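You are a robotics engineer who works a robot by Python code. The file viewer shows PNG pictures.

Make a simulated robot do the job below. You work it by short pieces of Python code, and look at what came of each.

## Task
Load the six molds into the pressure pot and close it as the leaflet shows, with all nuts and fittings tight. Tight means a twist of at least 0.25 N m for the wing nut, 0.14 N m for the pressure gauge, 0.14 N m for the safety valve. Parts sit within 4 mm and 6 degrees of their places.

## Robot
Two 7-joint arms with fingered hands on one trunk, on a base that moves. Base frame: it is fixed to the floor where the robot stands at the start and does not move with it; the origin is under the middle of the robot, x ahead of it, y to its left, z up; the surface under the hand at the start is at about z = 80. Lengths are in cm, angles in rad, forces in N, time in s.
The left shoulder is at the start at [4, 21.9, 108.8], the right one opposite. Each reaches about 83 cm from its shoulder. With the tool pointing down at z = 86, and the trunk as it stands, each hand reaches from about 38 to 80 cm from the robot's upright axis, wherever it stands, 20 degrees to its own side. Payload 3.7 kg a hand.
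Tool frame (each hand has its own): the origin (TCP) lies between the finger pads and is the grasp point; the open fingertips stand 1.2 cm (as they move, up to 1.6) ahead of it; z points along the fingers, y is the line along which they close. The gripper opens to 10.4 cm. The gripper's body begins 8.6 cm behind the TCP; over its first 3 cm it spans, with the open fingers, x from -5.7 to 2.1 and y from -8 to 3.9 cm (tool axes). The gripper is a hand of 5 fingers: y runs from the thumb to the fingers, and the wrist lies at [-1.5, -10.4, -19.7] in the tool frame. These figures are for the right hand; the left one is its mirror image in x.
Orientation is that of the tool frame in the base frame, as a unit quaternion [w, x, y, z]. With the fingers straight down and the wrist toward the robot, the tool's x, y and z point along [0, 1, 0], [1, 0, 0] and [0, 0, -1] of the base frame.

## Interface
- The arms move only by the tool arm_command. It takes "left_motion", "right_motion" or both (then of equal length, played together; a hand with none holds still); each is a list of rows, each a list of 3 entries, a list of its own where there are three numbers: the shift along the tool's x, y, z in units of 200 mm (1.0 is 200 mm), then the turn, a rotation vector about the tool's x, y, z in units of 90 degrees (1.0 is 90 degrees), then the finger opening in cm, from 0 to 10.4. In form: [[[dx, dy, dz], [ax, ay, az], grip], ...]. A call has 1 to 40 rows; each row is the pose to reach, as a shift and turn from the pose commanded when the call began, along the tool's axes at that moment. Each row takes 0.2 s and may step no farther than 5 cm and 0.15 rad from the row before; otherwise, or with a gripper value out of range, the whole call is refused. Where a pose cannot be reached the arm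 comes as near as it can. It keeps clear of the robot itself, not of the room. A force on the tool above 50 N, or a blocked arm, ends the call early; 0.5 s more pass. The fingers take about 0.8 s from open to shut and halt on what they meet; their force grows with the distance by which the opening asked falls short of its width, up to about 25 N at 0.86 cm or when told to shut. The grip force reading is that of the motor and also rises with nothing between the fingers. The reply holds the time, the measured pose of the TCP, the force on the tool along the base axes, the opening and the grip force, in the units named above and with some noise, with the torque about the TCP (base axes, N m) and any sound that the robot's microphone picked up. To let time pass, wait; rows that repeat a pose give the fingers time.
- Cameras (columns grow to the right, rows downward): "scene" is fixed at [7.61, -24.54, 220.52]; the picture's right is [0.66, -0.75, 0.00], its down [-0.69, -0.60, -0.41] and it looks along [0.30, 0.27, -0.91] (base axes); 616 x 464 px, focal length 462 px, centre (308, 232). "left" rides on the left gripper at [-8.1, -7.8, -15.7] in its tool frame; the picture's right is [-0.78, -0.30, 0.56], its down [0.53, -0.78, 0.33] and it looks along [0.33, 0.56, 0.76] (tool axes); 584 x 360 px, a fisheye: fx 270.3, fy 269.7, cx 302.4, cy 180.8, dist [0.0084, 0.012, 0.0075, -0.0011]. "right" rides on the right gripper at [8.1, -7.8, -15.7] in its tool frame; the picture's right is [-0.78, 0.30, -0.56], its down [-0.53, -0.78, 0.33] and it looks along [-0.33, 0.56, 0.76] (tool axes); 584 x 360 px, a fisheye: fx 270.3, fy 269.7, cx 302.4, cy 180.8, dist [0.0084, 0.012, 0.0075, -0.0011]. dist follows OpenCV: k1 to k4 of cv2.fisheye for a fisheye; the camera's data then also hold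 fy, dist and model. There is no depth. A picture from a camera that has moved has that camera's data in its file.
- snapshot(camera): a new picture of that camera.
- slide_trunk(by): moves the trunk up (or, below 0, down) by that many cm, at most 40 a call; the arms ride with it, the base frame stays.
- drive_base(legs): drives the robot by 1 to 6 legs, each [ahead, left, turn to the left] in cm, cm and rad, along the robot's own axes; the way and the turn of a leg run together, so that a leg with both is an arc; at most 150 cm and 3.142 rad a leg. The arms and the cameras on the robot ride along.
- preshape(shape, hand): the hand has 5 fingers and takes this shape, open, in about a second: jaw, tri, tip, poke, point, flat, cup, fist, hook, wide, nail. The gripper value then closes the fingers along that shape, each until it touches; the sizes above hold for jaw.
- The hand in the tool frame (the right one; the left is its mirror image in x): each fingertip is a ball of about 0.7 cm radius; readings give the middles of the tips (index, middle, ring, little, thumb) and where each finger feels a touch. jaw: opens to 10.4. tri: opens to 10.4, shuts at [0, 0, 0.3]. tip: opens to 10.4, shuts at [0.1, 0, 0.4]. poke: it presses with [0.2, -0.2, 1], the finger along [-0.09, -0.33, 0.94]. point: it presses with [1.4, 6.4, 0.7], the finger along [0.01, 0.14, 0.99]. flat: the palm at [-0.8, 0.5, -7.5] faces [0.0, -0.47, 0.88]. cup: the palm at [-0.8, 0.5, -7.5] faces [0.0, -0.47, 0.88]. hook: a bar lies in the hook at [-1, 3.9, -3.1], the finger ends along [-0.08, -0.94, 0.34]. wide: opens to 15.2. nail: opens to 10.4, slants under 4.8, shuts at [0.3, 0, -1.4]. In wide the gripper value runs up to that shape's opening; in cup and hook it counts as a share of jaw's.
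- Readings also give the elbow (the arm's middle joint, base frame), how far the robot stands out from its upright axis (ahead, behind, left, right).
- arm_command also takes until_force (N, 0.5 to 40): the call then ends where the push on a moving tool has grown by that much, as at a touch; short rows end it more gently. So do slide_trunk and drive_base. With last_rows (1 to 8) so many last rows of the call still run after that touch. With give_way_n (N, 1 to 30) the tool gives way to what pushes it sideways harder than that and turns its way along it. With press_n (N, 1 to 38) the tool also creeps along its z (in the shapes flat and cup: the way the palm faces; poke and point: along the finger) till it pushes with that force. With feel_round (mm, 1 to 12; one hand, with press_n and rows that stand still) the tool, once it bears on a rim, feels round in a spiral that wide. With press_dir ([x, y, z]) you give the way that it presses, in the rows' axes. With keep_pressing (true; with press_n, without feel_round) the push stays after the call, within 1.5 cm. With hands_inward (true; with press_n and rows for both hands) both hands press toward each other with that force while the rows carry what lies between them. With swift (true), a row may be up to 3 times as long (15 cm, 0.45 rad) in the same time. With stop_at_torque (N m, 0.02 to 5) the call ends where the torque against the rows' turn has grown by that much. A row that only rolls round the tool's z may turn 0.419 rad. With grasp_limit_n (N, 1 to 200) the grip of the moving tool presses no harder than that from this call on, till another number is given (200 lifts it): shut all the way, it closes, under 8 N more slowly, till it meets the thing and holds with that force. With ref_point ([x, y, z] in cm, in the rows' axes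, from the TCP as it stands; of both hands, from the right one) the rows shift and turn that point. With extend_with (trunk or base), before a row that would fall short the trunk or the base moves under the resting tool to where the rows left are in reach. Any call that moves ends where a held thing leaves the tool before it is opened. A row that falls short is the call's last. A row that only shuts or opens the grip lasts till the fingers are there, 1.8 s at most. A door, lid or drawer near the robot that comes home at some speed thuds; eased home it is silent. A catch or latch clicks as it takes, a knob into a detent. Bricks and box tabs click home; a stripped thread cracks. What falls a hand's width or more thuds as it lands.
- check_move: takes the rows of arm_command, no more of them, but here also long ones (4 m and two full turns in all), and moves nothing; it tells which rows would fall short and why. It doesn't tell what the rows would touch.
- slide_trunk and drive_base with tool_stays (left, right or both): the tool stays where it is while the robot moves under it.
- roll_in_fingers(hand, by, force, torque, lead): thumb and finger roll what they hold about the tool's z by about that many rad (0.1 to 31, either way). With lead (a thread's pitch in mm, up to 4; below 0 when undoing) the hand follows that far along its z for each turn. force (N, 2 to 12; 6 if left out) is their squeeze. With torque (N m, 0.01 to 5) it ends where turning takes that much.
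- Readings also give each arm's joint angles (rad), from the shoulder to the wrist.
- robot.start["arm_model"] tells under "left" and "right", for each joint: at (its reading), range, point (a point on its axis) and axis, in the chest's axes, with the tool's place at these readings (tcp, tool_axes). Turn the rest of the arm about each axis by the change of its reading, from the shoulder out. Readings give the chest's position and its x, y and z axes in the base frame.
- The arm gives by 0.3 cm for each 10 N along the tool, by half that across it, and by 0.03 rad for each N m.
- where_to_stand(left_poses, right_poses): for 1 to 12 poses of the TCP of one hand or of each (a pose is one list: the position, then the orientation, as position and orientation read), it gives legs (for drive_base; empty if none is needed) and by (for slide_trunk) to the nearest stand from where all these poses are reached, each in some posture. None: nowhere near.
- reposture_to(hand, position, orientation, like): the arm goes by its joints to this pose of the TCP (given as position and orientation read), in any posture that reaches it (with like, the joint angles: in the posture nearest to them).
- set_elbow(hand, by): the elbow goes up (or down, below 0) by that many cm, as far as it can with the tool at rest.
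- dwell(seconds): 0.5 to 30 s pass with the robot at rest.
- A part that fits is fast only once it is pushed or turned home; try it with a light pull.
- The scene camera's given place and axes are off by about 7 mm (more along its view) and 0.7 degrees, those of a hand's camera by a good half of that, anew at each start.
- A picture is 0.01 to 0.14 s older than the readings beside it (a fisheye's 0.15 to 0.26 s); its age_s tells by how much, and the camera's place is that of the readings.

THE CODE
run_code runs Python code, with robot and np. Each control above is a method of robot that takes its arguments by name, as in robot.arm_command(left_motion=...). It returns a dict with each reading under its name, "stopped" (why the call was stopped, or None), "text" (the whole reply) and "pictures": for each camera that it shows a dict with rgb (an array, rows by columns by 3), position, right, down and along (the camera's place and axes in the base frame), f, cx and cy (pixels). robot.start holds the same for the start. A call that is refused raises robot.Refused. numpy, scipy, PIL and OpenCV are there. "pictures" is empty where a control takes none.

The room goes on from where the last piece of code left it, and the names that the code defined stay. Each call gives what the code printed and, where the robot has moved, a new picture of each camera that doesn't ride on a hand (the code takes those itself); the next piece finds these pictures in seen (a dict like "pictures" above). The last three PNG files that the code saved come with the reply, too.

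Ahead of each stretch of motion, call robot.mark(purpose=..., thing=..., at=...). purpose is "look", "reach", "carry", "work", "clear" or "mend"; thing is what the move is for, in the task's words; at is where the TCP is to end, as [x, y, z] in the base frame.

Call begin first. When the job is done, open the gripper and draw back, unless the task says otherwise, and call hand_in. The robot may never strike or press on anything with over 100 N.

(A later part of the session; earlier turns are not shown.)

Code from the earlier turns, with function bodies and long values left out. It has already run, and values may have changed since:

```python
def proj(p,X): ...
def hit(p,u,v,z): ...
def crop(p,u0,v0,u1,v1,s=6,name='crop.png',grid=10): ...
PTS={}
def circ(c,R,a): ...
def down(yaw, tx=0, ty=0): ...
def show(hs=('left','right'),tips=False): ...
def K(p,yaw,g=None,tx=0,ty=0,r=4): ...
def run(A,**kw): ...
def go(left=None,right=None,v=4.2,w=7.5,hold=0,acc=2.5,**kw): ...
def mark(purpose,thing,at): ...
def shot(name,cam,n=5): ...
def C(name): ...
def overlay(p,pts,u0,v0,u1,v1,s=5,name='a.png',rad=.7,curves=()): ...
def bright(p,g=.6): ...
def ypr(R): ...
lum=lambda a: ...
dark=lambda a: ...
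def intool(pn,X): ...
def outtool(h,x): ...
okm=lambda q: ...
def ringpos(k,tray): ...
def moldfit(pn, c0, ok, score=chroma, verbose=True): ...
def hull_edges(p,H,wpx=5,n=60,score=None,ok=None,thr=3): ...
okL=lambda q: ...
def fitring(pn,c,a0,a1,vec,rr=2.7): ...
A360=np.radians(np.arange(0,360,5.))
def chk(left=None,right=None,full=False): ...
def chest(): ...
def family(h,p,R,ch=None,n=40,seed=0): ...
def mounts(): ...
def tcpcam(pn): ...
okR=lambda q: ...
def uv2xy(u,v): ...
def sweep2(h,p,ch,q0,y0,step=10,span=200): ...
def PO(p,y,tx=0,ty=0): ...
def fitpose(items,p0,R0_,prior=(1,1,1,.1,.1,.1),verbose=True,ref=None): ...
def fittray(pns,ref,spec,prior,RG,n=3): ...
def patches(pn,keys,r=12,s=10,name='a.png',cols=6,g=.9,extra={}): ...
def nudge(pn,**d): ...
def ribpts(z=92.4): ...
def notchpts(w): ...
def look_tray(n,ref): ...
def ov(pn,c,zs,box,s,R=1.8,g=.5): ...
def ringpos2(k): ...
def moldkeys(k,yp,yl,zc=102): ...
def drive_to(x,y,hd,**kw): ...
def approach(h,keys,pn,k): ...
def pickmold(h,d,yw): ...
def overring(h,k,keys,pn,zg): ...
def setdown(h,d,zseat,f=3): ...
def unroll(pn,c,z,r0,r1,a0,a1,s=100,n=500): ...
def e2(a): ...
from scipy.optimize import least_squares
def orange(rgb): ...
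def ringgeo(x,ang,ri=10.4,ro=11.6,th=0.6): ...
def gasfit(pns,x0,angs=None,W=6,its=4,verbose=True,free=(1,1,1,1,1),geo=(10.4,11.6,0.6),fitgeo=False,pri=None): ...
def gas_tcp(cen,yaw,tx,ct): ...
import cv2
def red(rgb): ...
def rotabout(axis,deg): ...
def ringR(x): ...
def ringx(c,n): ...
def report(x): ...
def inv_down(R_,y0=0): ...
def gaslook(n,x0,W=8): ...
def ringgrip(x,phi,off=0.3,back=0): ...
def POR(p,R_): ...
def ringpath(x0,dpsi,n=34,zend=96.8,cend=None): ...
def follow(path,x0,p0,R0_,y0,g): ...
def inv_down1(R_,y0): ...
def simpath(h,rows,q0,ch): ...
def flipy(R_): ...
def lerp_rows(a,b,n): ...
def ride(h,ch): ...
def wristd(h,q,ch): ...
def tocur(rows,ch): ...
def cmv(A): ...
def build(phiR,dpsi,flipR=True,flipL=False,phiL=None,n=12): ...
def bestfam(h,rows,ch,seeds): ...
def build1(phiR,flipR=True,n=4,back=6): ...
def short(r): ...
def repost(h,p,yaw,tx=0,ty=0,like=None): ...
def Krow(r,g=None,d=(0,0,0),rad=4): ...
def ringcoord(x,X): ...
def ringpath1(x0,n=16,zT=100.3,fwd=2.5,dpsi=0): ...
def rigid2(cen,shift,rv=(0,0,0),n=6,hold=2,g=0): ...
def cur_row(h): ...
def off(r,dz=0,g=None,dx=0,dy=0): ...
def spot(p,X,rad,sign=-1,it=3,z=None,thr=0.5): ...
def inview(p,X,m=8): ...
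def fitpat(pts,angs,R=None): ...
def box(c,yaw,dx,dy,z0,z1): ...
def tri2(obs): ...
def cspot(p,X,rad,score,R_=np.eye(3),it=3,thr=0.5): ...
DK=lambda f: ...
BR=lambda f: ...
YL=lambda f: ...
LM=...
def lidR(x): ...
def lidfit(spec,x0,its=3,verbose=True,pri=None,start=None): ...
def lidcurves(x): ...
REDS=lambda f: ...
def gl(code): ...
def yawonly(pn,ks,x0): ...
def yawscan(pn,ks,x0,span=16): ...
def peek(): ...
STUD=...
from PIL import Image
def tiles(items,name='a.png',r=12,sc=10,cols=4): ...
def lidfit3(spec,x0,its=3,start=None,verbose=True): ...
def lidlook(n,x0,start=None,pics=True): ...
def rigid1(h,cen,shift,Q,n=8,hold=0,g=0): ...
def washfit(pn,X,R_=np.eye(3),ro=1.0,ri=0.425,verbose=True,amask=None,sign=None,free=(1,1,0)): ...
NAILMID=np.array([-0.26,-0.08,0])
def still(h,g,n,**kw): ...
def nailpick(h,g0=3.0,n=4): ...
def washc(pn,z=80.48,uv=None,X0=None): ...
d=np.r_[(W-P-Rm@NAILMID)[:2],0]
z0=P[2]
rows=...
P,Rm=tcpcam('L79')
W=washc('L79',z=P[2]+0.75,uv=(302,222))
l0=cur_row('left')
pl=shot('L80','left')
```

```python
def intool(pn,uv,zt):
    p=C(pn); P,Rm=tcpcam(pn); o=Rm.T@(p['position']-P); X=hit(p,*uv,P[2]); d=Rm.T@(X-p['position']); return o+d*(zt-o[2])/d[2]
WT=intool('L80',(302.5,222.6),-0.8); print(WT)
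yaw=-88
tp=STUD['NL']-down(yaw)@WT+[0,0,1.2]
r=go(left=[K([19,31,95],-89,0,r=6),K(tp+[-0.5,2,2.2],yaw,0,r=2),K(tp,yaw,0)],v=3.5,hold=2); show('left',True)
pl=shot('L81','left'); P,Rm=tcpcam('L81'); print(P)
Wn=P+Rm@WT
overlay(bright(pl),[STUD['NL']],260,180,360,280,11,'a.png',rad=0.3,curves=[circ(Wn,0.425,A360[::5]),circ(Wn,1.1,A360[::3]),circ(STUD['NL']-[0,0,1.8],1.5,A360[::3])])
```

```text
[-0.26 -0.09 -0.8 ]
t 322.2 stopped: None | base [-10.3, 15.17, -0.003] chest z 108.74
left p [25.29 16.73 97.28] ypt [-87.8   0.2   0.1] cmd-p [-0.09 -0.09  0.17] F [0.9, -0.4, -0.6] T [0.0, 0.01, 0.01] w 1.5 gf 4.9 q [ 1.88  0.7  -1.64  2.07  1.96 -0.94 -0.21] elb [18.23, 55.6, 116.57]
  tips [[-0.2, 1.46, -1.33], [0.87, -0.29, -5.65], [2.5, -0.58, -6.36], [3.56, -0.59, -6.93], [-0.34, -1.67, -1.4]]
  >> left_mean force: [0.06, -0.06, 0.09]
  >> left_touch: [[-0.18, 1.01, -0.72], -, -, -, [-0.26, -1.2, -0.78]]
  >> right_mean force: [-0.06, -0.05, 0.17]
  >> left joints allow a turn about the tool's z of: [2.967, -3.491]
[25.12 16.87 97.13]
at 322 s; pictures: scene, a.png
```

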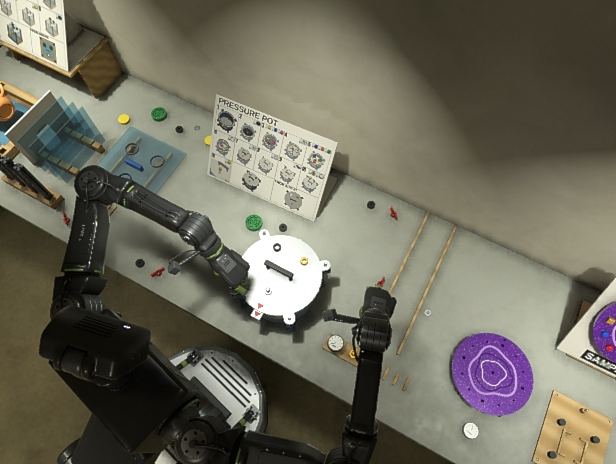

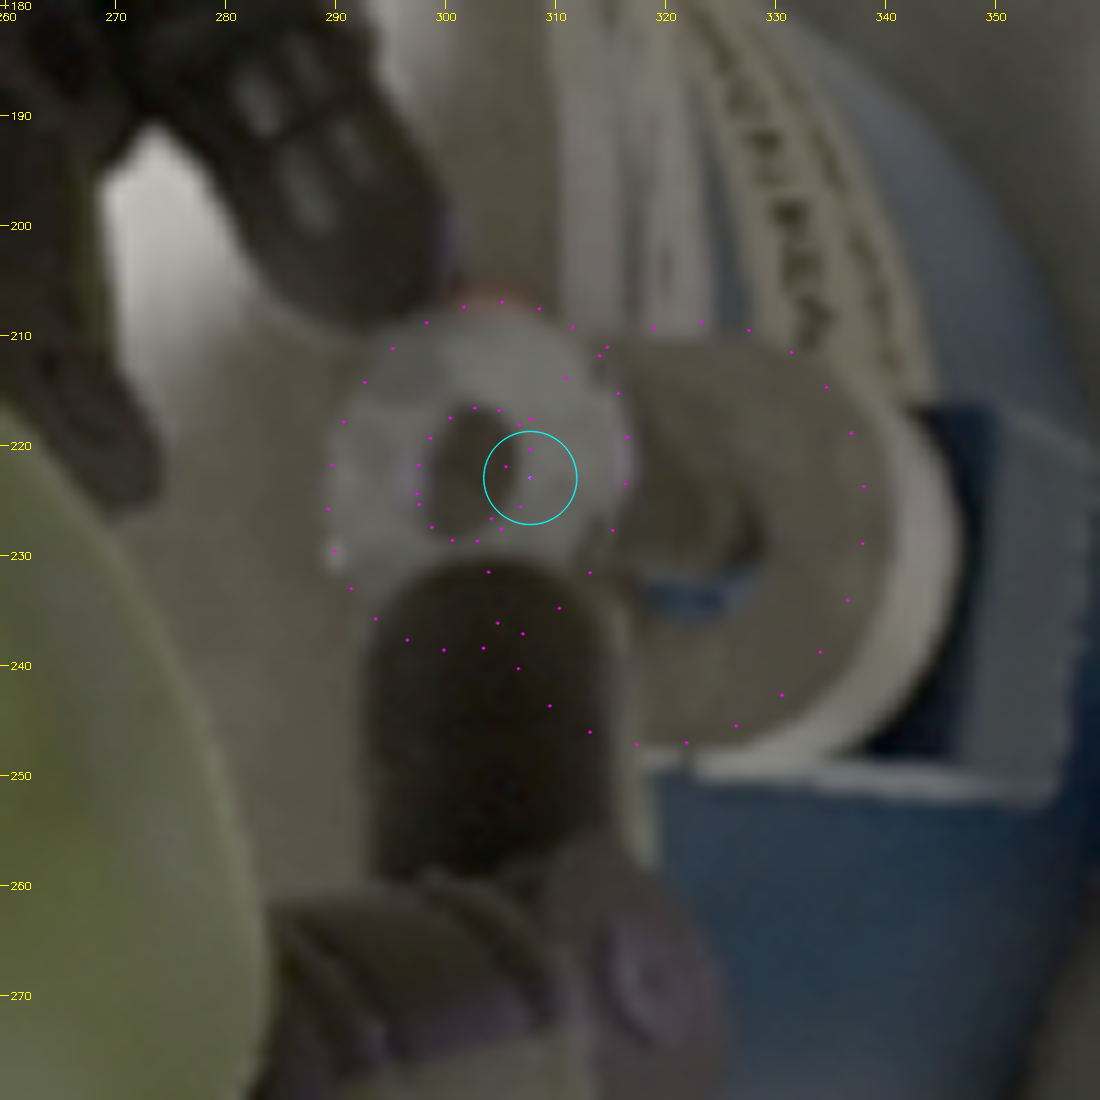

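```python
s=shot('S81','scene',n=8)
overlay(bright(s),[STUD['NL']],218,268,258,308,25,'a.png',rad=0.3,curves=[circ(Wn,1.1,A360[::3])])
im=pl['rgb'].astype(float)[200:255,285:350]; im=np.clip((im-im.min())/(np.percentile(im,97)-im.min()),0,1)**0.9*255
Image.fromarray(cv2.resize(im.astype(np.uint8),None,fx=16,fy=16,interpolation=cv2.INTER_CUBIC)).save('b.png')
print(proj(pl,STUD['NL']-[0,0,1.8]),proj(pl,STUD['NL']))
```

```text
[320.37 227.76] [307.67 222.91]
at 322 s; pictures: a.png, b.png
```

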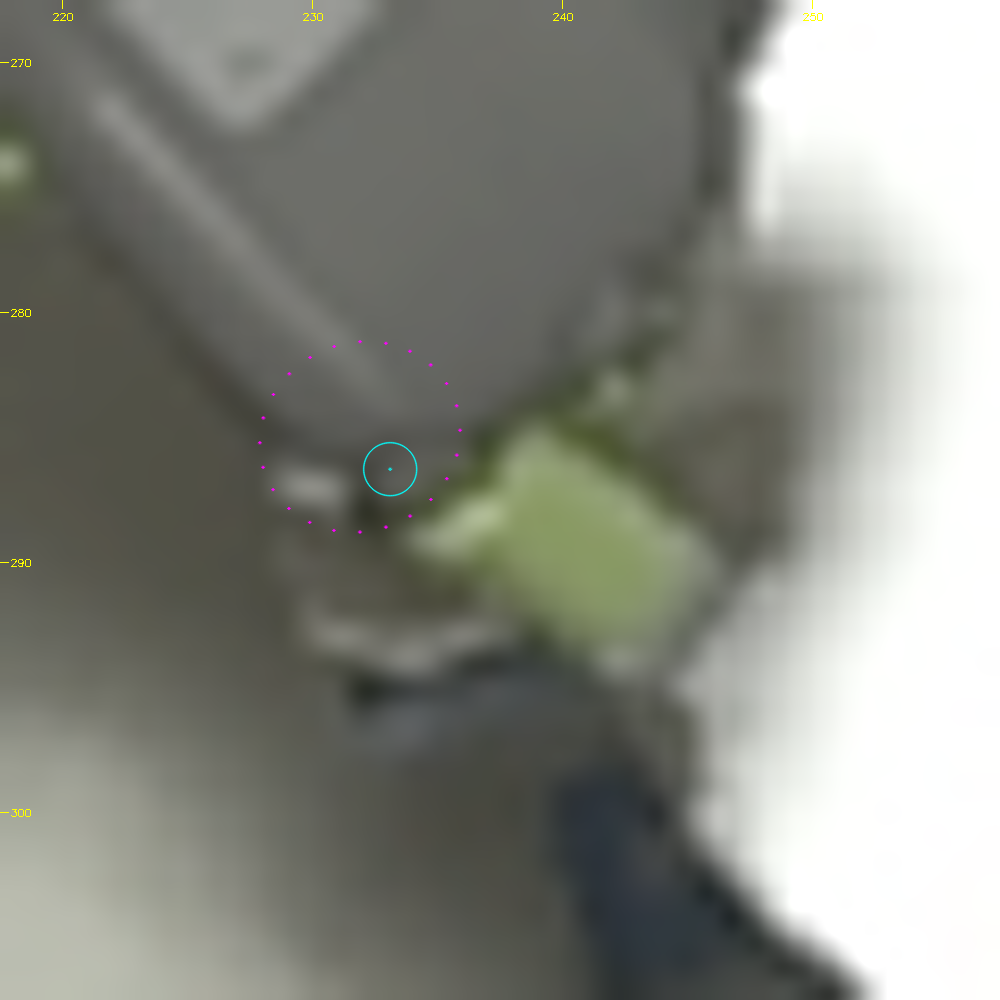

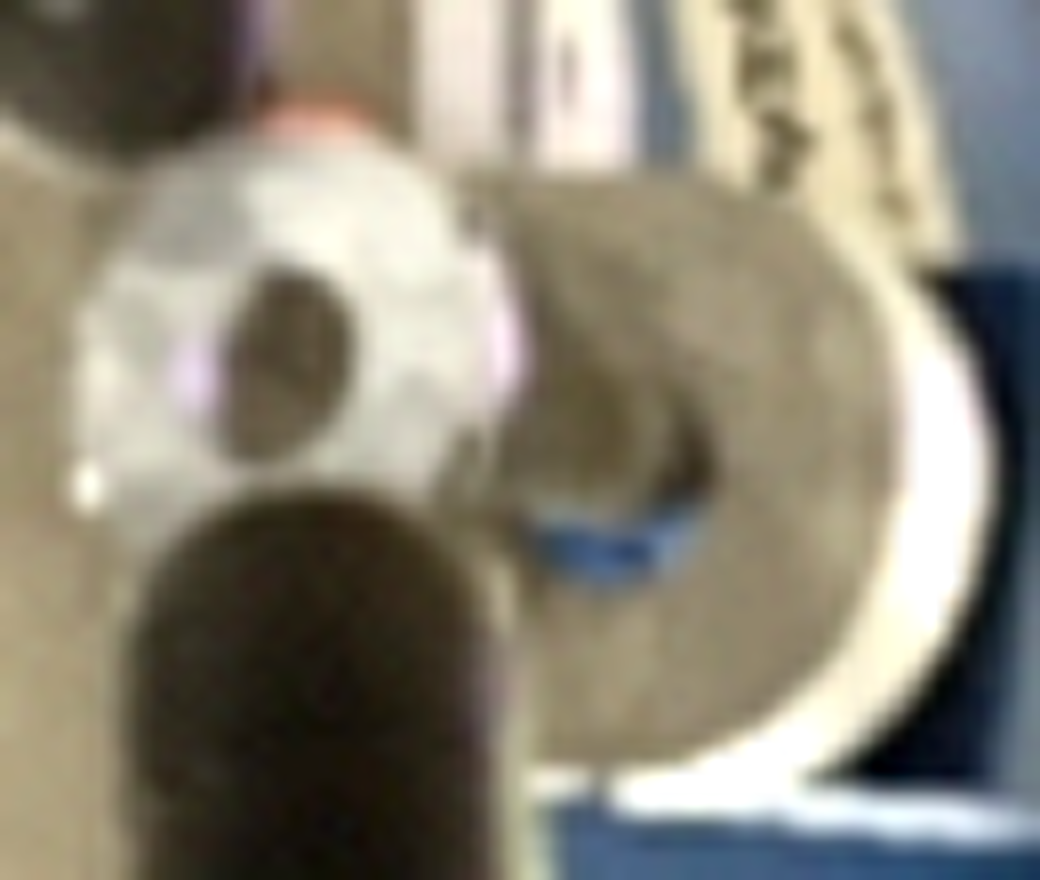

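```python
XL=np.array([36.56,10.12,95.15,12.5,0,0]); Rl=lidR(XL)
X=XL[:3]+Rl@LM['brass'][0]; ob=[]
for pn in ('L74','R74','S81'):
    Y=cspot(C(pn),X,0.85,LM['brass'][2])[0] if pn[0]!='S' else cspot(C(pn),X-[0,0,.3],1.9,YL)[0]; ob.append((pn,Y)); print(pn,Y.round(2),C(pn)['position'].round(1))
print(tri2(ob[:2]),tri2(ob),X)
def lugcurves(x,k,R=1.5):
    R_=lidR(x); return [x[:3]+circ(LM[k][0],R,A360[::3])@R_.T, x[:3]+circ(LM[k][0]-[0,0,0.6],R,A360[::3])@R_.T, circ(STUD[k],0.3,A360[::8])]
tiles([(pn,XL[:3]+Rl@LM[k][0],lugcurves(XL,k)) for pn,k in (('L74','FR'),('L74','NR'),('R74','FR'),('R74','NR'),('L81','NL'),('L81','NR'))],r=28,sc=7,cols=3)
```

```text
L74 [44.05  7.36 96.3 ] [ 31.4  -0.  118. ]
R74 [44.02  7.36 96.3 ] [ 31.1 -11.9 120. ]
S81 [43.93  7.32 96.  ] [  7.8 -24.6 219.7]
[44.03  7.35 96.31] [43.97  7.3  96.4 ] [43.91  7.08 96.3 ]
at 322 s; pictures: a.png
```

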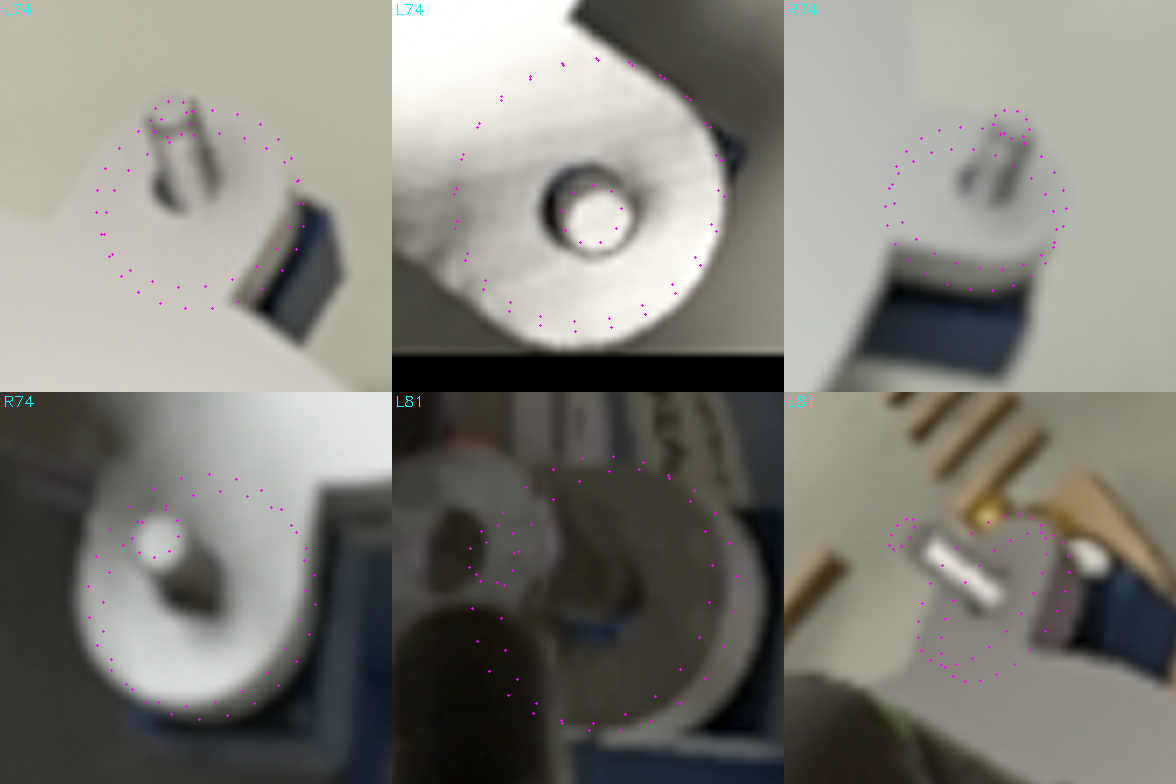

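```python
print({k:np.round(v,2).tolist() for k,v in PTS.items() if inview(pl,v)})
XL=np.array([36.6,10.2,95.2,12.8,0,0])
pts=[np.array(v) for k,v in PTS.items() if inview(pl,v)]
overlay(bright(pl,0.75),pts,150,0,584,360,3,'a.png',rad=0.25,curves=[c_ for k in ('NL','NR') for c_ in lugcurves(XL,k)]+[circ(XL[:3],12.1,A360)])
```

```text
{'puckF': [78.64, 7.52, 81.6], 'pinT': [62.62, 6.8, 88.98], 'pinB': [62.75, 6.64, 84.91], 'rPink': [58.86, 11.14, 81.07], 'rYel': [60.85, 1.3, 81.02], 'rBlue': [68.35, 7.93, 80.98], 'wash1': [52.56, 17.11, 80.33], 'sFL': [42.69, 21.96, 97.02], 'sFR': [47.18, 1.97, 97.04], 'wnB': [58.19, -11.93, 81.46], 'wnA': [81.02, -0.29, 81.2], 'leafBR': [61.27, 17.99, 80.56], 'ribT': [45.77, 12.14, 92.4], 'sNL': [24.94, 16.72, 96.96], 'sNR': [28.82, -0.75, 97.17], 'gauge': [34.17, -13.4, 84.75], 'valve': [35.42, -19.26, 84.41], 'pdisc': [57.65, -52.68, 82.8], 'timer': [40.76, -56.51, 81.95], 'wash3': [60.74, -28.55, 80.5], 'hub': [82.36, -40.1, 85.49]}
at 322 s; pictures: a.png
```

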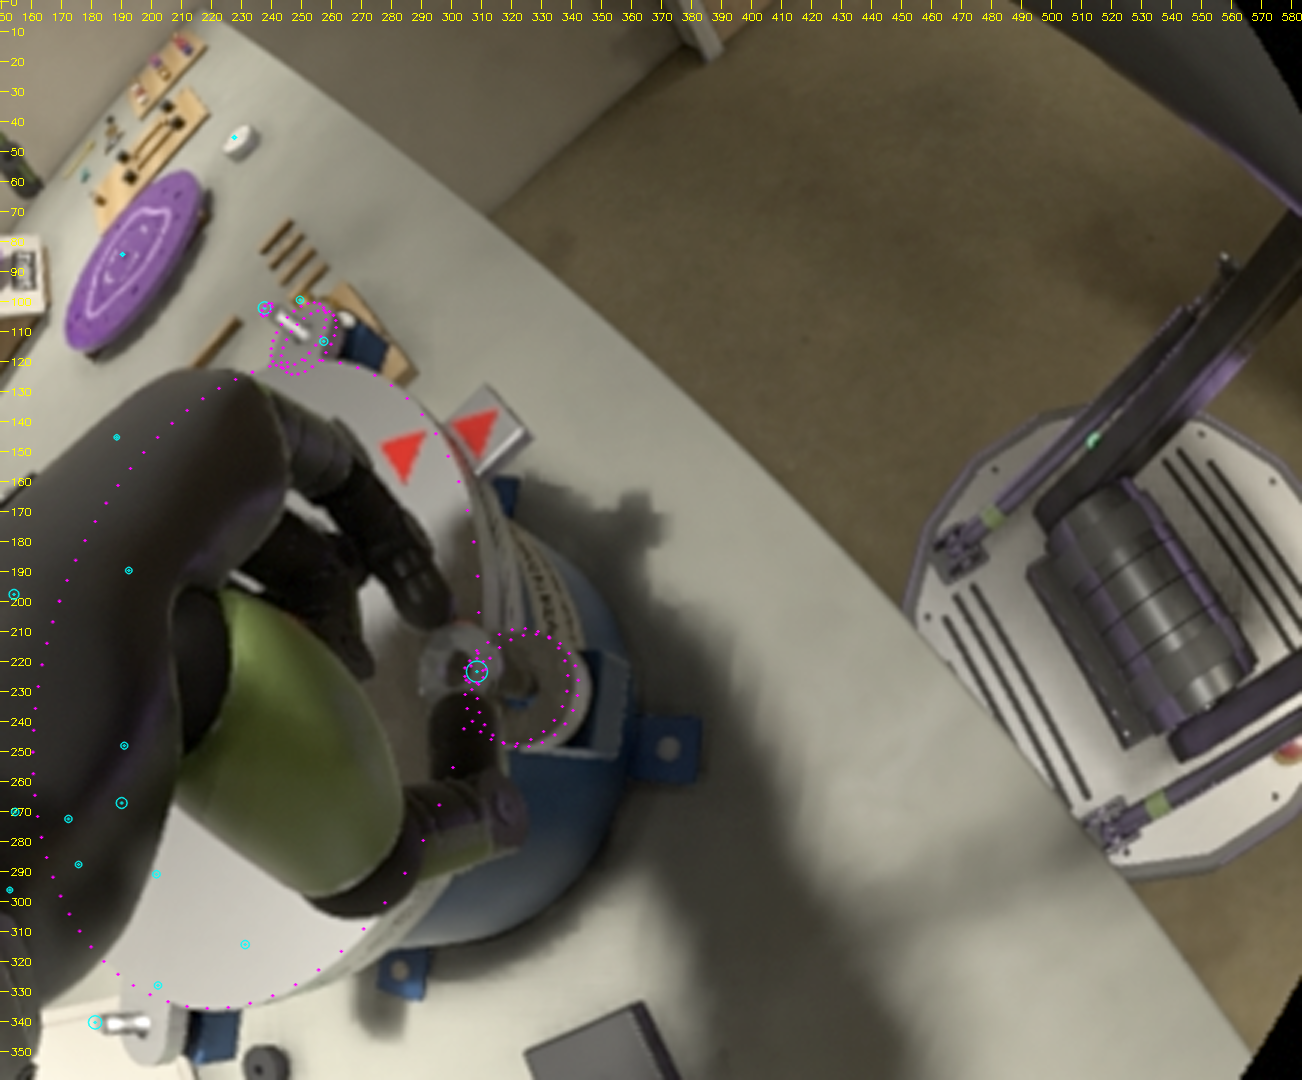

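```python
def studcurves(k):
    return [circ(STUD[k]-[0,0,z],r_,A360[::6]) for z,r_ in ((0,0.3),(1.85,0.39))]
XL=np.array([36.6,10.2,95.2,12.8,0,0])
TRI_L=np.mean([cspot(C(pn),XL[:3]+lidR(XL)@LM['tri'][0],1.6,REDS)[0] for pn in ('S81',)],0)
s=shot('S81b','scene',n=8)
TRI_P=cspot(C('S62'),[23.3,7.2,93.9],1.4,REDS)[0]
print(TRI_L,TRI_P,[(pn,cspot(C(pn),TRI_P,1.4,REDS)[0].round(2)) for pn in ('R49','R46','L58','L59','L61','L81','S81')],cspot(pl,TRI_L,1.6,REDS)[0])
tiles([('L81',STUD[k]-[0,0,0.9],studcurves(k)) for k in ('NR','FL')],r=20,sc=14,cols=2)
print([(k,proj(pl,STUD[k]-[0,0,0.9]).round(2),proj(pl,STUD[k]).round(2)) for k in ('NR','FL')])
```

```text
[26.12  7.95 95.2 ] [24.1   7.33 93.9 ] [('R49', array([24.08,  7.21, 93.9 ])), ('R46', array([23.94,  7.25, 93.9 ])), ('L58', array([24.31,  8.02, 93.9 ])), ('L59', array([24.06,  7.64, 93.9 ])), ('L61', array([23.95,  7.43, 93.9 ])), ('L81', array([23.87,  7.77, 93.9 ])), ('S81', array([24.12,  7.33, 93.9 ]))] [25.97  7.97 95.2 ]
[('NR', array([243.59, 106.44]), array([238.26, 102.57])), ('FL', array([188.14, 339.82]), array([180.84, 340.16]))]
at 322 s; pictures: a.png
```

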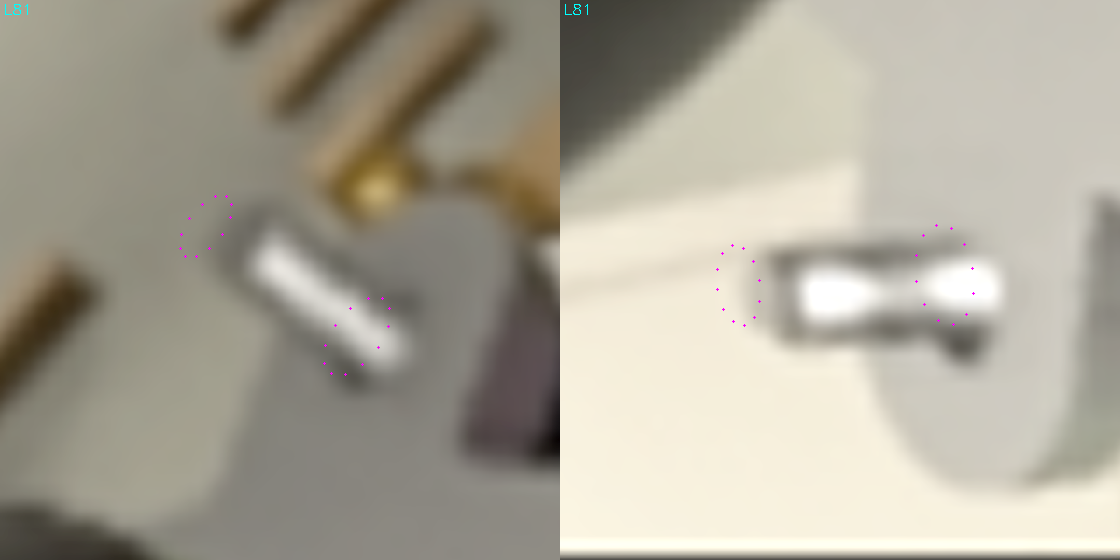

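```python
def regT(pn,obs,sig=0.3):
    p=C(pn)
    def res(d): return np.r_[np.concatenate([(proj(p,np.array(X)-d)-np.array(uv))*w for X,uv,w in obs]),d/sig*0.3]
    so=least_squares(res,[0,0,0]); J=so.jac; print('cam offset',so.x.round(2),'sd',(0.4*np.sqrt(np.diag(np.linalg.inv(J.T@J)))).round(2),'res',so.fun[:-3].round(1)); return so.x
ob=[(STUD['FL']-[0,0,.9],proj(pl,STUD['FL']-[0,0,.9])+[1.4,0.85],1),(STUD['NR']-[0,0,.9],proj(pl,STUD['NR']-[0,0,.9])+[1.7,0.45],1),(TRI_L,proj(pl,cspot(pl,TRI_L,1.6,REDS)[0]),1),(STUD['NL']-[0,0,1.85],(323.2,227.8),1)]
dC=regT('L81',ob); P,Rm=tcpcam('L81'); print('washer-stud',(P+dC+Rm@WT-STUD['NL']).round(2))
```

```text
cam offset [ 0.16 -0.08  0.05] sd [0.03 0.03 0.04] res [-0.1 -0.3 -0.3 -0.7  0.5  0.6 -0.1  0.2]
washer-stud [0.09 0.14 0.92]
at 322 s; pictures: none, as the robot has not moved
```

```python
Pgoal=P+np.array([-0.09,-0.14,-0.75])
l0=cur_row('left')
run({'left':np.array([off(l0,-0.25,0,-0.06,-0.1),off(l0,-0.5,0,-0.09,-0.14),off(l0,-0.5,0,-0.09,-0.14),off(l0,-0.5,0,-0.09,-0.14)])}); show('left')
pl=shot('L82','left',n=8); P2,Rm=tcpcam('L82'); print('to goal',(Pgoal-P2).round(2))
overlay(bright(pl),[STUD['NL']-dC],270,195,350,260,14,'a.png',rad=0.3,curves=[circ(P2+Rm@WT,0.425,A360[::5]),circ(STUD['NL']-dC-[0,0,1.85],0.39,A360[::5])])
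```

```text
t 323.0 stopped: None | base [-10.3, 15.17, -0.003] chest z 108.74
left p [25.15 16.66 96.68] ypt [-87.8   0.2   0.1] cmd-p [-0.04 -0.16  0.27] F [-0.6, -0.9, -0.5] T [0.0, -0.01, 0.01] w 1.5 gf 5.1 q [ 1.87  0.69 -1.65  2.07  1.95 -0.92 -0.2 ] elb [18.54, 55.59, 116.56]
  >> left_mean force: [-0.57, -0.25, -0.08]
  >> left_touch: [[-0.16, 0.97, -0.73], -, -, -, [-0.29, -1.2, -0.64]]
  >> right_mean force: [0.21, 0.15, -0.09]
  >> left joints allow a turn about the tool's z of: [2.967, -3.491]
to goal [ 0.16  0.13 -0.35]
at 323 s; pictures: scene, a.png
```

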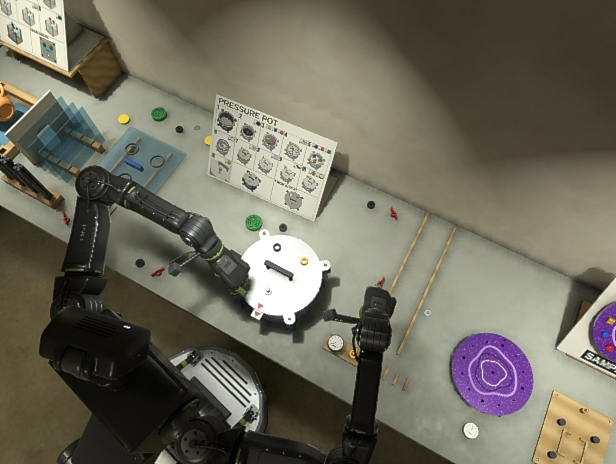

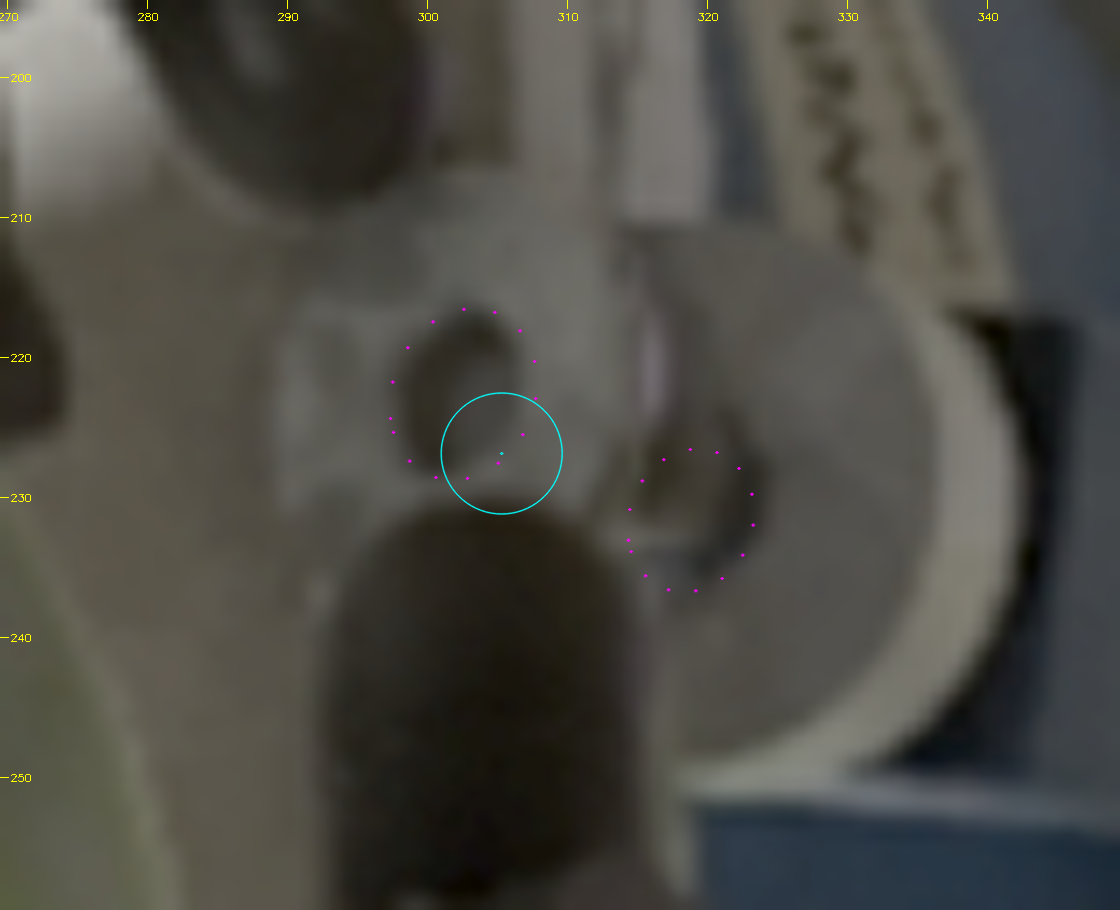

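```python
l0=cur_row('left')
run({'left':np.array([off(l0,-0.2*k) for k in range(1,9)]+[off(l0,-1.6)]*2)},until_force=2.5); show('left',True)
pl=shot('L83','left',n=3); crop(bright(pl),260,180,360,280,11,'a.png')
```

```text
t 324.7 stopped: stopped in row 6 (left hand): the force on the tool changed by as much as was asked; the commanded pose now lies on the row's line, as far along as the tool got | base [-10.3, 15.17, -0.003] chest z 108.74
left p [25.08 16.71 95.94] ypt [-87.8   0.2   0.1] cmd-p [0. 0. 0.] F [0.6, -1.6, 0.2] T [0.02, 0.01, 0.02] w 1.57 gf 4.9 q [ 1.86  0.69 -1.66  2.08  1.92 -0.91 -0.2 ] elb [18.71, 55.88, 116.02]
  tips [[-0.29, 1.52, -1.41], [0.87, -0.29, -5.65], [2.5, -0.58, -6.36], [3.56, -0.59, -6.93], [-0.27, -1.69, -1.53]]
  >> left_touch: [[-0.23, 0.97, -0.62], -, -, -, [-0.15, -1.19, -0.7]]
  >> left joints allow a turn about the tool's z of: [2.967, -3.491]
  >> stopped in row 6 (left hand): the force on the tool changed by as much as was asked; the commanded pose now lies on the row's line, as far along as the tool got
at 325 s; pictures: scene, a.png
```

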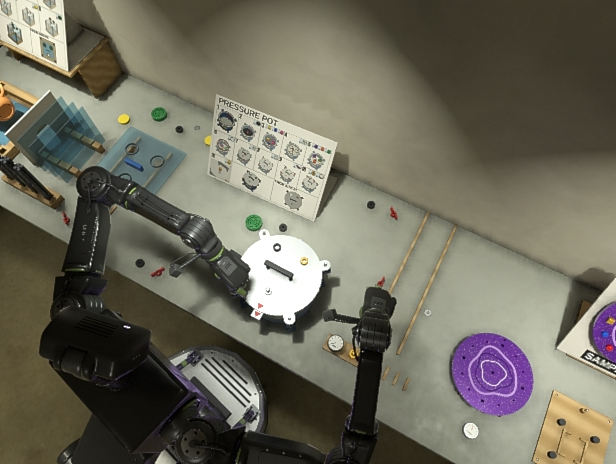

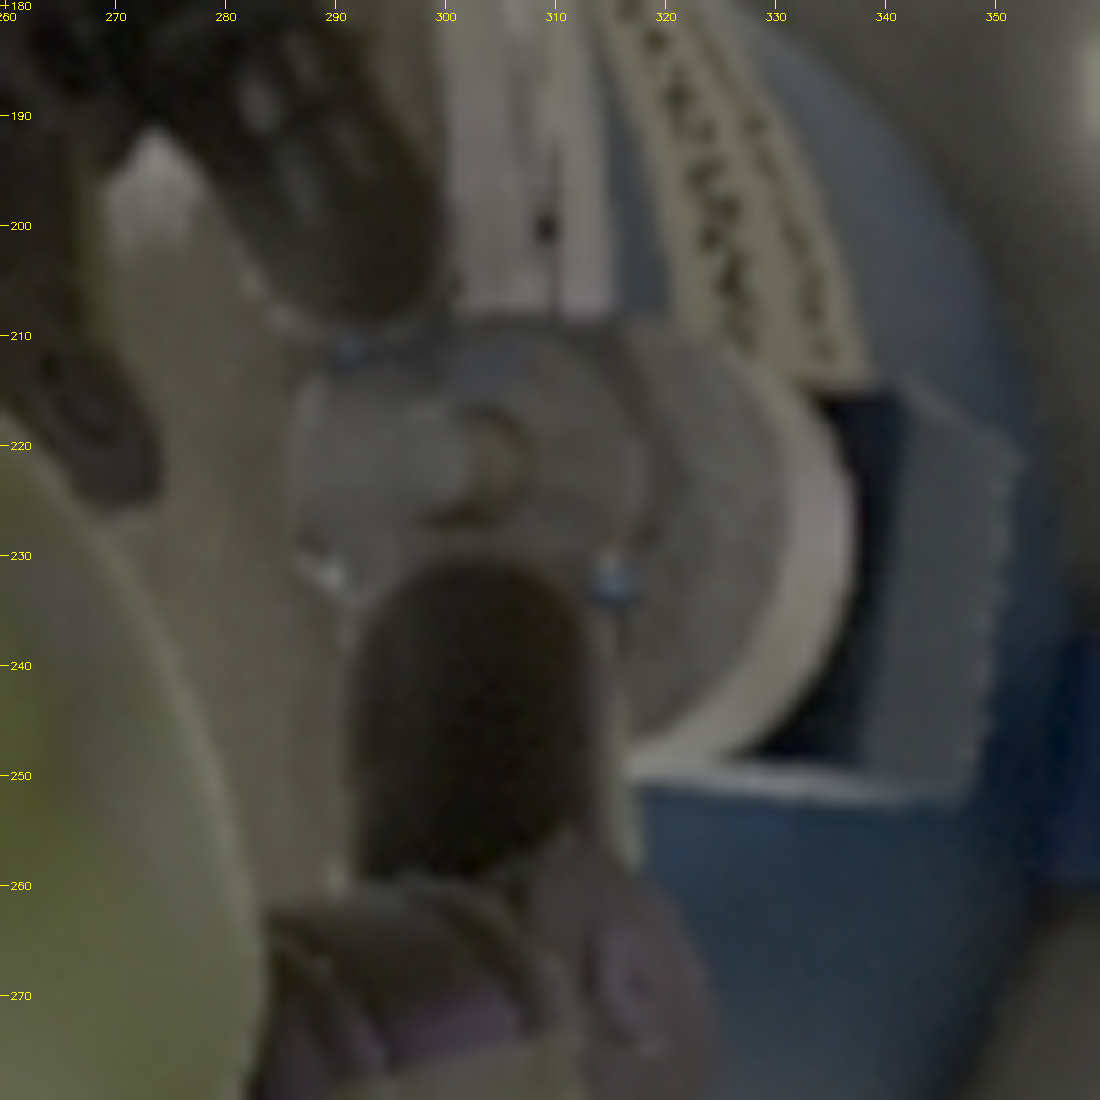

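```python
l0=cur_row('left'); mark('clear','washer',list(l0[:3]+[0,0,4]))
run({'left':np.array([off(l0,-0.1,2.2),off(l0,-0.1,3.2),off(l0,0.5,3.2),off(l0,2,3.2),off(l0,3.5,3.2),off(l0,4,3.2),off(l0,4,3.2)])}); show('left')
pl=shot('L84','left',n=3); crop(bright(pl),270,180,380,290,10,'a.png')
```

```text
t 327.0 stopped: None | base [-10.3, 15.17, -0.003] chest z 108.74
left p [25.08 16.62 99.88] ypt [-87.8   0.2   0.1] cmd-p [0.   0.09 0.06] F [0.1, -0.7, -0.1] T [0.01, -0.02, -0.04] w 3.15 gf 0.0 q [ 1.91  0.69 -1.58  2.04  2.01 -1.   -0.2 ] elb [18.34, 55.47, 117.48]
  >> left joints allow a turn about the tool's z of: [2.967, -3.491]
at 327 s; pictures: scene, a.png
```

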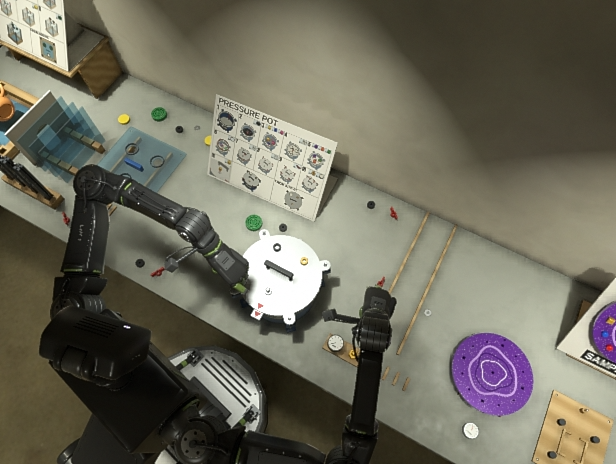

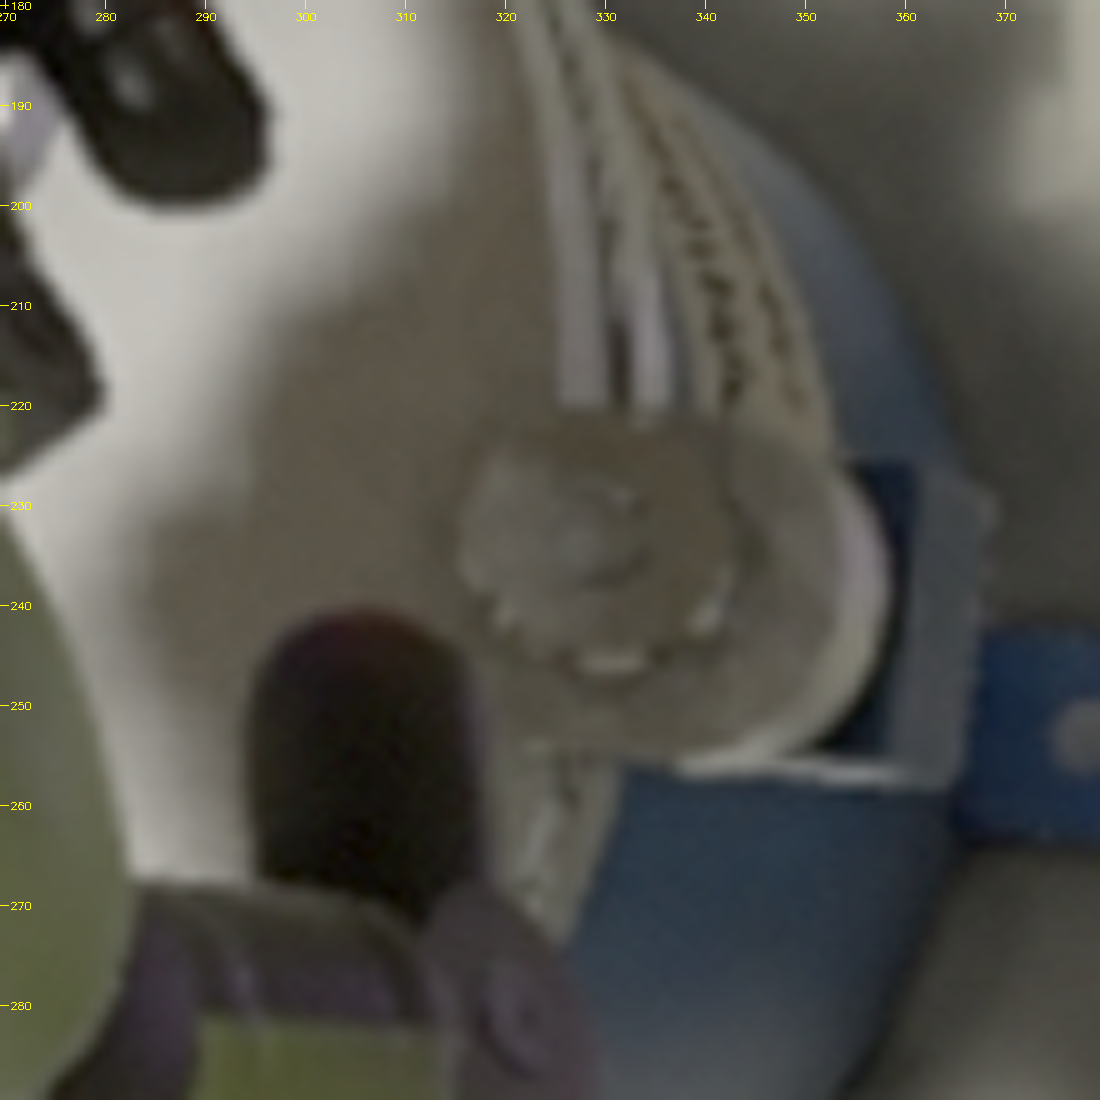

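```python
pl=shot('L84','left',n=10); s=shot('S84','scene',n=6)
def enh(p,u0,v0,u1,v1,sc,name,lo=1,hi=99,curves=()):
    im=p['rgb'].astype(float)[v0:v1,u0:u1]; a,b=np.percentile(im,lo),np.percentile(im,hi); im=np.clip((im-a)/(b-a),0,1)*255
    im=cv2.resize(im.astype(np.uint8),None,fx=sc,fy=sc,interpolation=cv2.INTER_CUBIC)
    for M in curves:
        for q in np.atleast_2d(proj(p,M)): cv2.circle(im,(int(round((q[0]-u0+.5)*sc)),int(round((q[1]-v0+.5)*sc))),1,(255,0,255),-1)
    for u in range((u0+9)//10*10,u1,10): cv2.putText(im,str(u),(int((u-u0+.5)*sc)-12,12),cv2.FONT_HERSHEY_SIMPLEX,0.4,(255,255,0),1); cv2.line(im,(int((u-u0+.5)*sc),14),(int((u-u0+.5)*sc),22),(255,255,0))
    for v in range((v0+9)//10*10,v1,10): cv2.putText(im,str(v),(10,int((v-v0+.5)*sc)+4),cv2.FONT_HERSHEY_SIMPLEX,0.4,(255,255,0),1); cv2.line(im,(0,int((v-v0+.5)*sc)),(8,int((v-v0+.5)*sc)),(255,255,0))
    Image.fromarray(im).save(name)
enh(pl,308,216,356,256,20,'a.png',lo=6,hi=96,curves=[circ(STUD['NL'],0.3,A360[::8]),circ(STUD['NL']-[0,0,1.7],1.1,A360[::4])])
enh(s,218,272,252,302,25,'b.png')
```

```text
at 327 s; pictures: a.png, b.png
```

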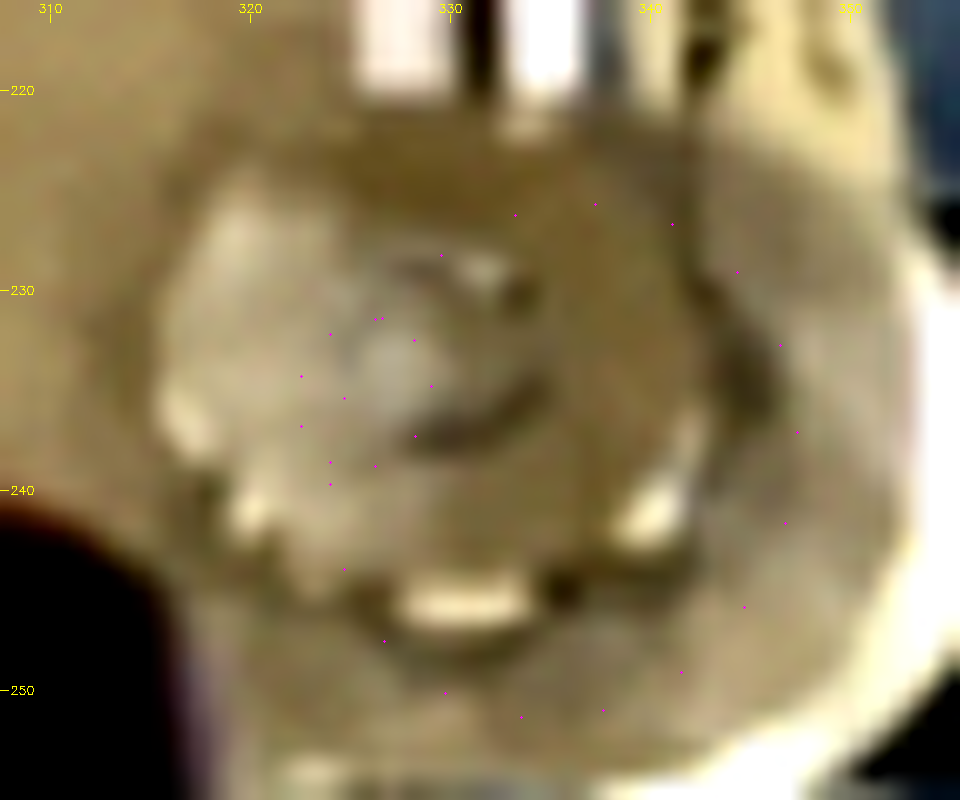

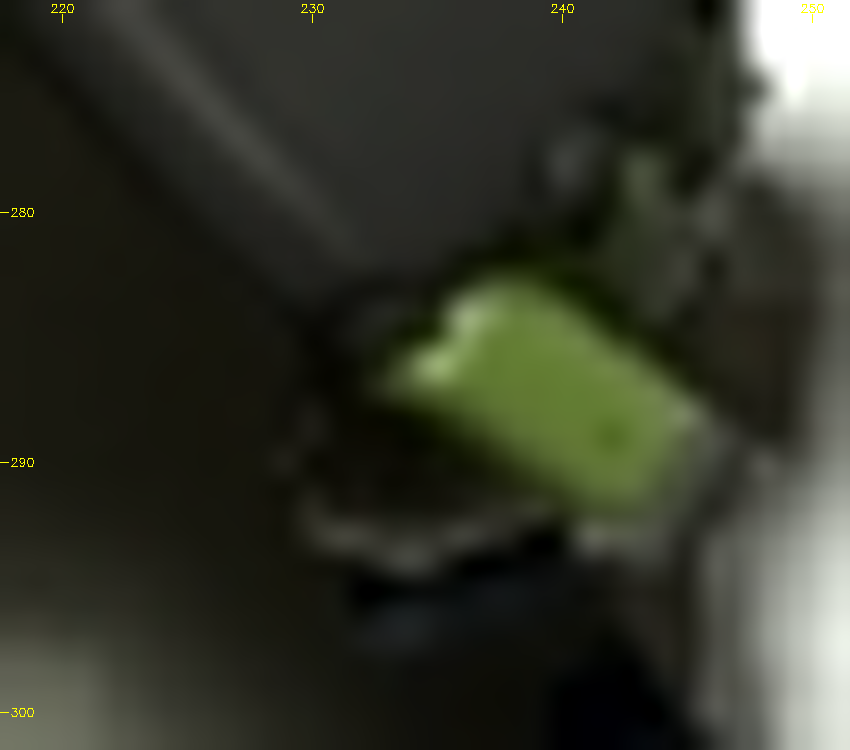

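```python
mark('mend','washer',[26.15,18.7,95.8])
go(left=[K([26.15,18.7,98.3],-88,3.2,r=1),K([26.15,18.7,97.0],-88,3.2)],v=1.5)
l0=cur_row('left')
run({'left':np.array([off(l0,-0.25*k) for k in range(1,7)])},until_force=3); show('left',True)
pl=shot('L85','left',n=6); enh(pl,260,160,350,240,12,'a.png',lo=3,hi=97)
```

```text
t 330.0 stopped: None | base [-10.3, 15.17, -0.003] chest z 108.7
left p [26.03 18.47 95.51] ypt [-87.8   0.2   0.1] cmd-p [ 0.12  0.23 -0.01] F [-0.3, 0.8, 0.3] T [0.02, 0.0, 0.02] w 3.15 gf 0.1 q [ 1.83  0.75 -1.65  2.07  1.94 -0.94 -0.27] elb [17.89, 56.88, 114.94]
  tips [[-0.17, 2.38, -1.47], [0.82, -0.49, -4.83], [2.49, -0.67, -5.62], [3.6, -0.8, -6.24], [-0.22, -2.46, -1.46]]
  >> left joints allow a turn about the tool's z of: [2.967, -3.491]
at 330 s; pictures: scene, a.png
```

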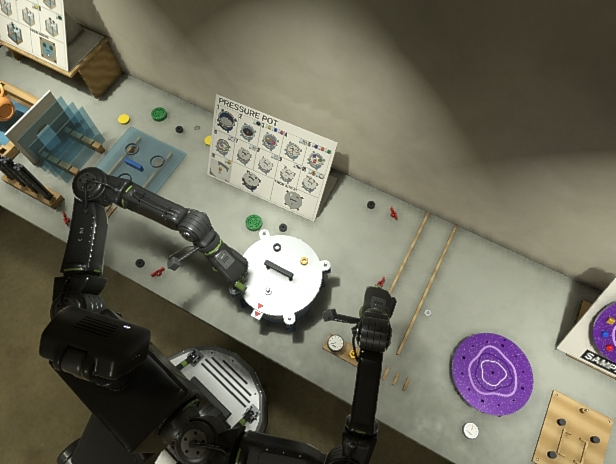

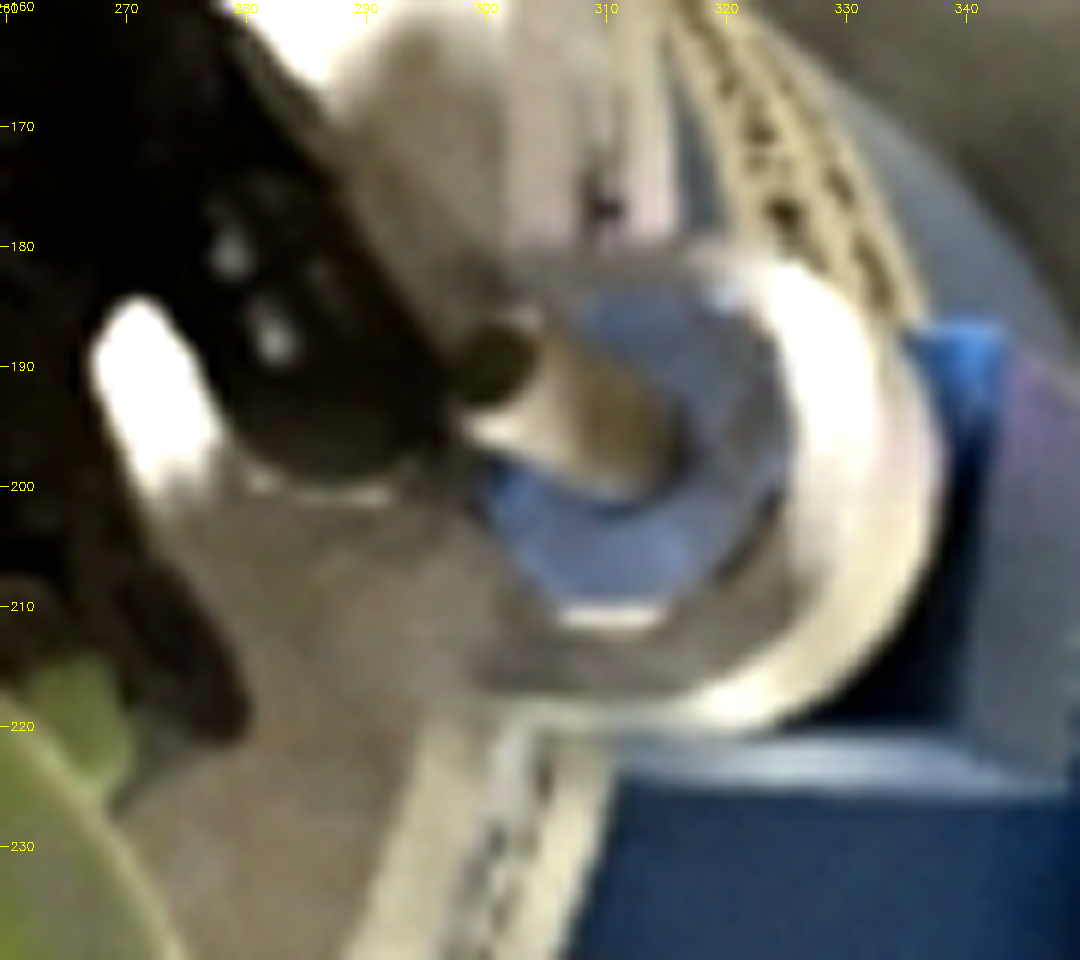

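```python
def rowsof(L): return np.array([list(r)+[0]*(7-len(r)) for r in L],float)
def rel2w(h,ch,dz=0):
    r=ride(h,ch); r[2]+=dz; return r
for ch in ((7,-2,108.5,22),(8,-4,108.5,20),(6,0,108.5,20),(8,-2,104,20)):
    a=rel2w('left',ch); a[2]=103
    L=np.vstack([a,rowsof([[55,18.3,100,-111],[55,18.3,84,-111],[52.8,17.2,79.3,-111],[55,18.3,84,-111],[55,18.3,100,-111],[43,22,100,-100],[43,22,95.2,-100]])])
    R_=rowsof([[60.4,-28.5,88,12.5],[60.4,-28.5,79.3,12.5],[55,-15,98,15],[47.2,1.7,100,20],[47.2,1.7,95.2,20],[47.2,1.7,100,20],[70,-5,95,-20],[81,-0.35,88,-40],[81,-0.35,81.2,-40]])
    print(ch,'L',short(cmv({'left':tocur(L,ch)}))[:230]); print('    R',short(cmv({'right':tocur(R_,ch)}))[:230])
```

```text
(7, -2, 108.5, 22) L every row is in reach
    R every row is in reach
(8, -4, 108.5, 20) L every row is in reach
    R every row is in reach
(6, 0, 108.5, 20) L every row is in reach
    R every row is in reach
(8, -2, 104, 20) L every row is in reach
    R every row is in reach
at 330 s; pictures: scene
```

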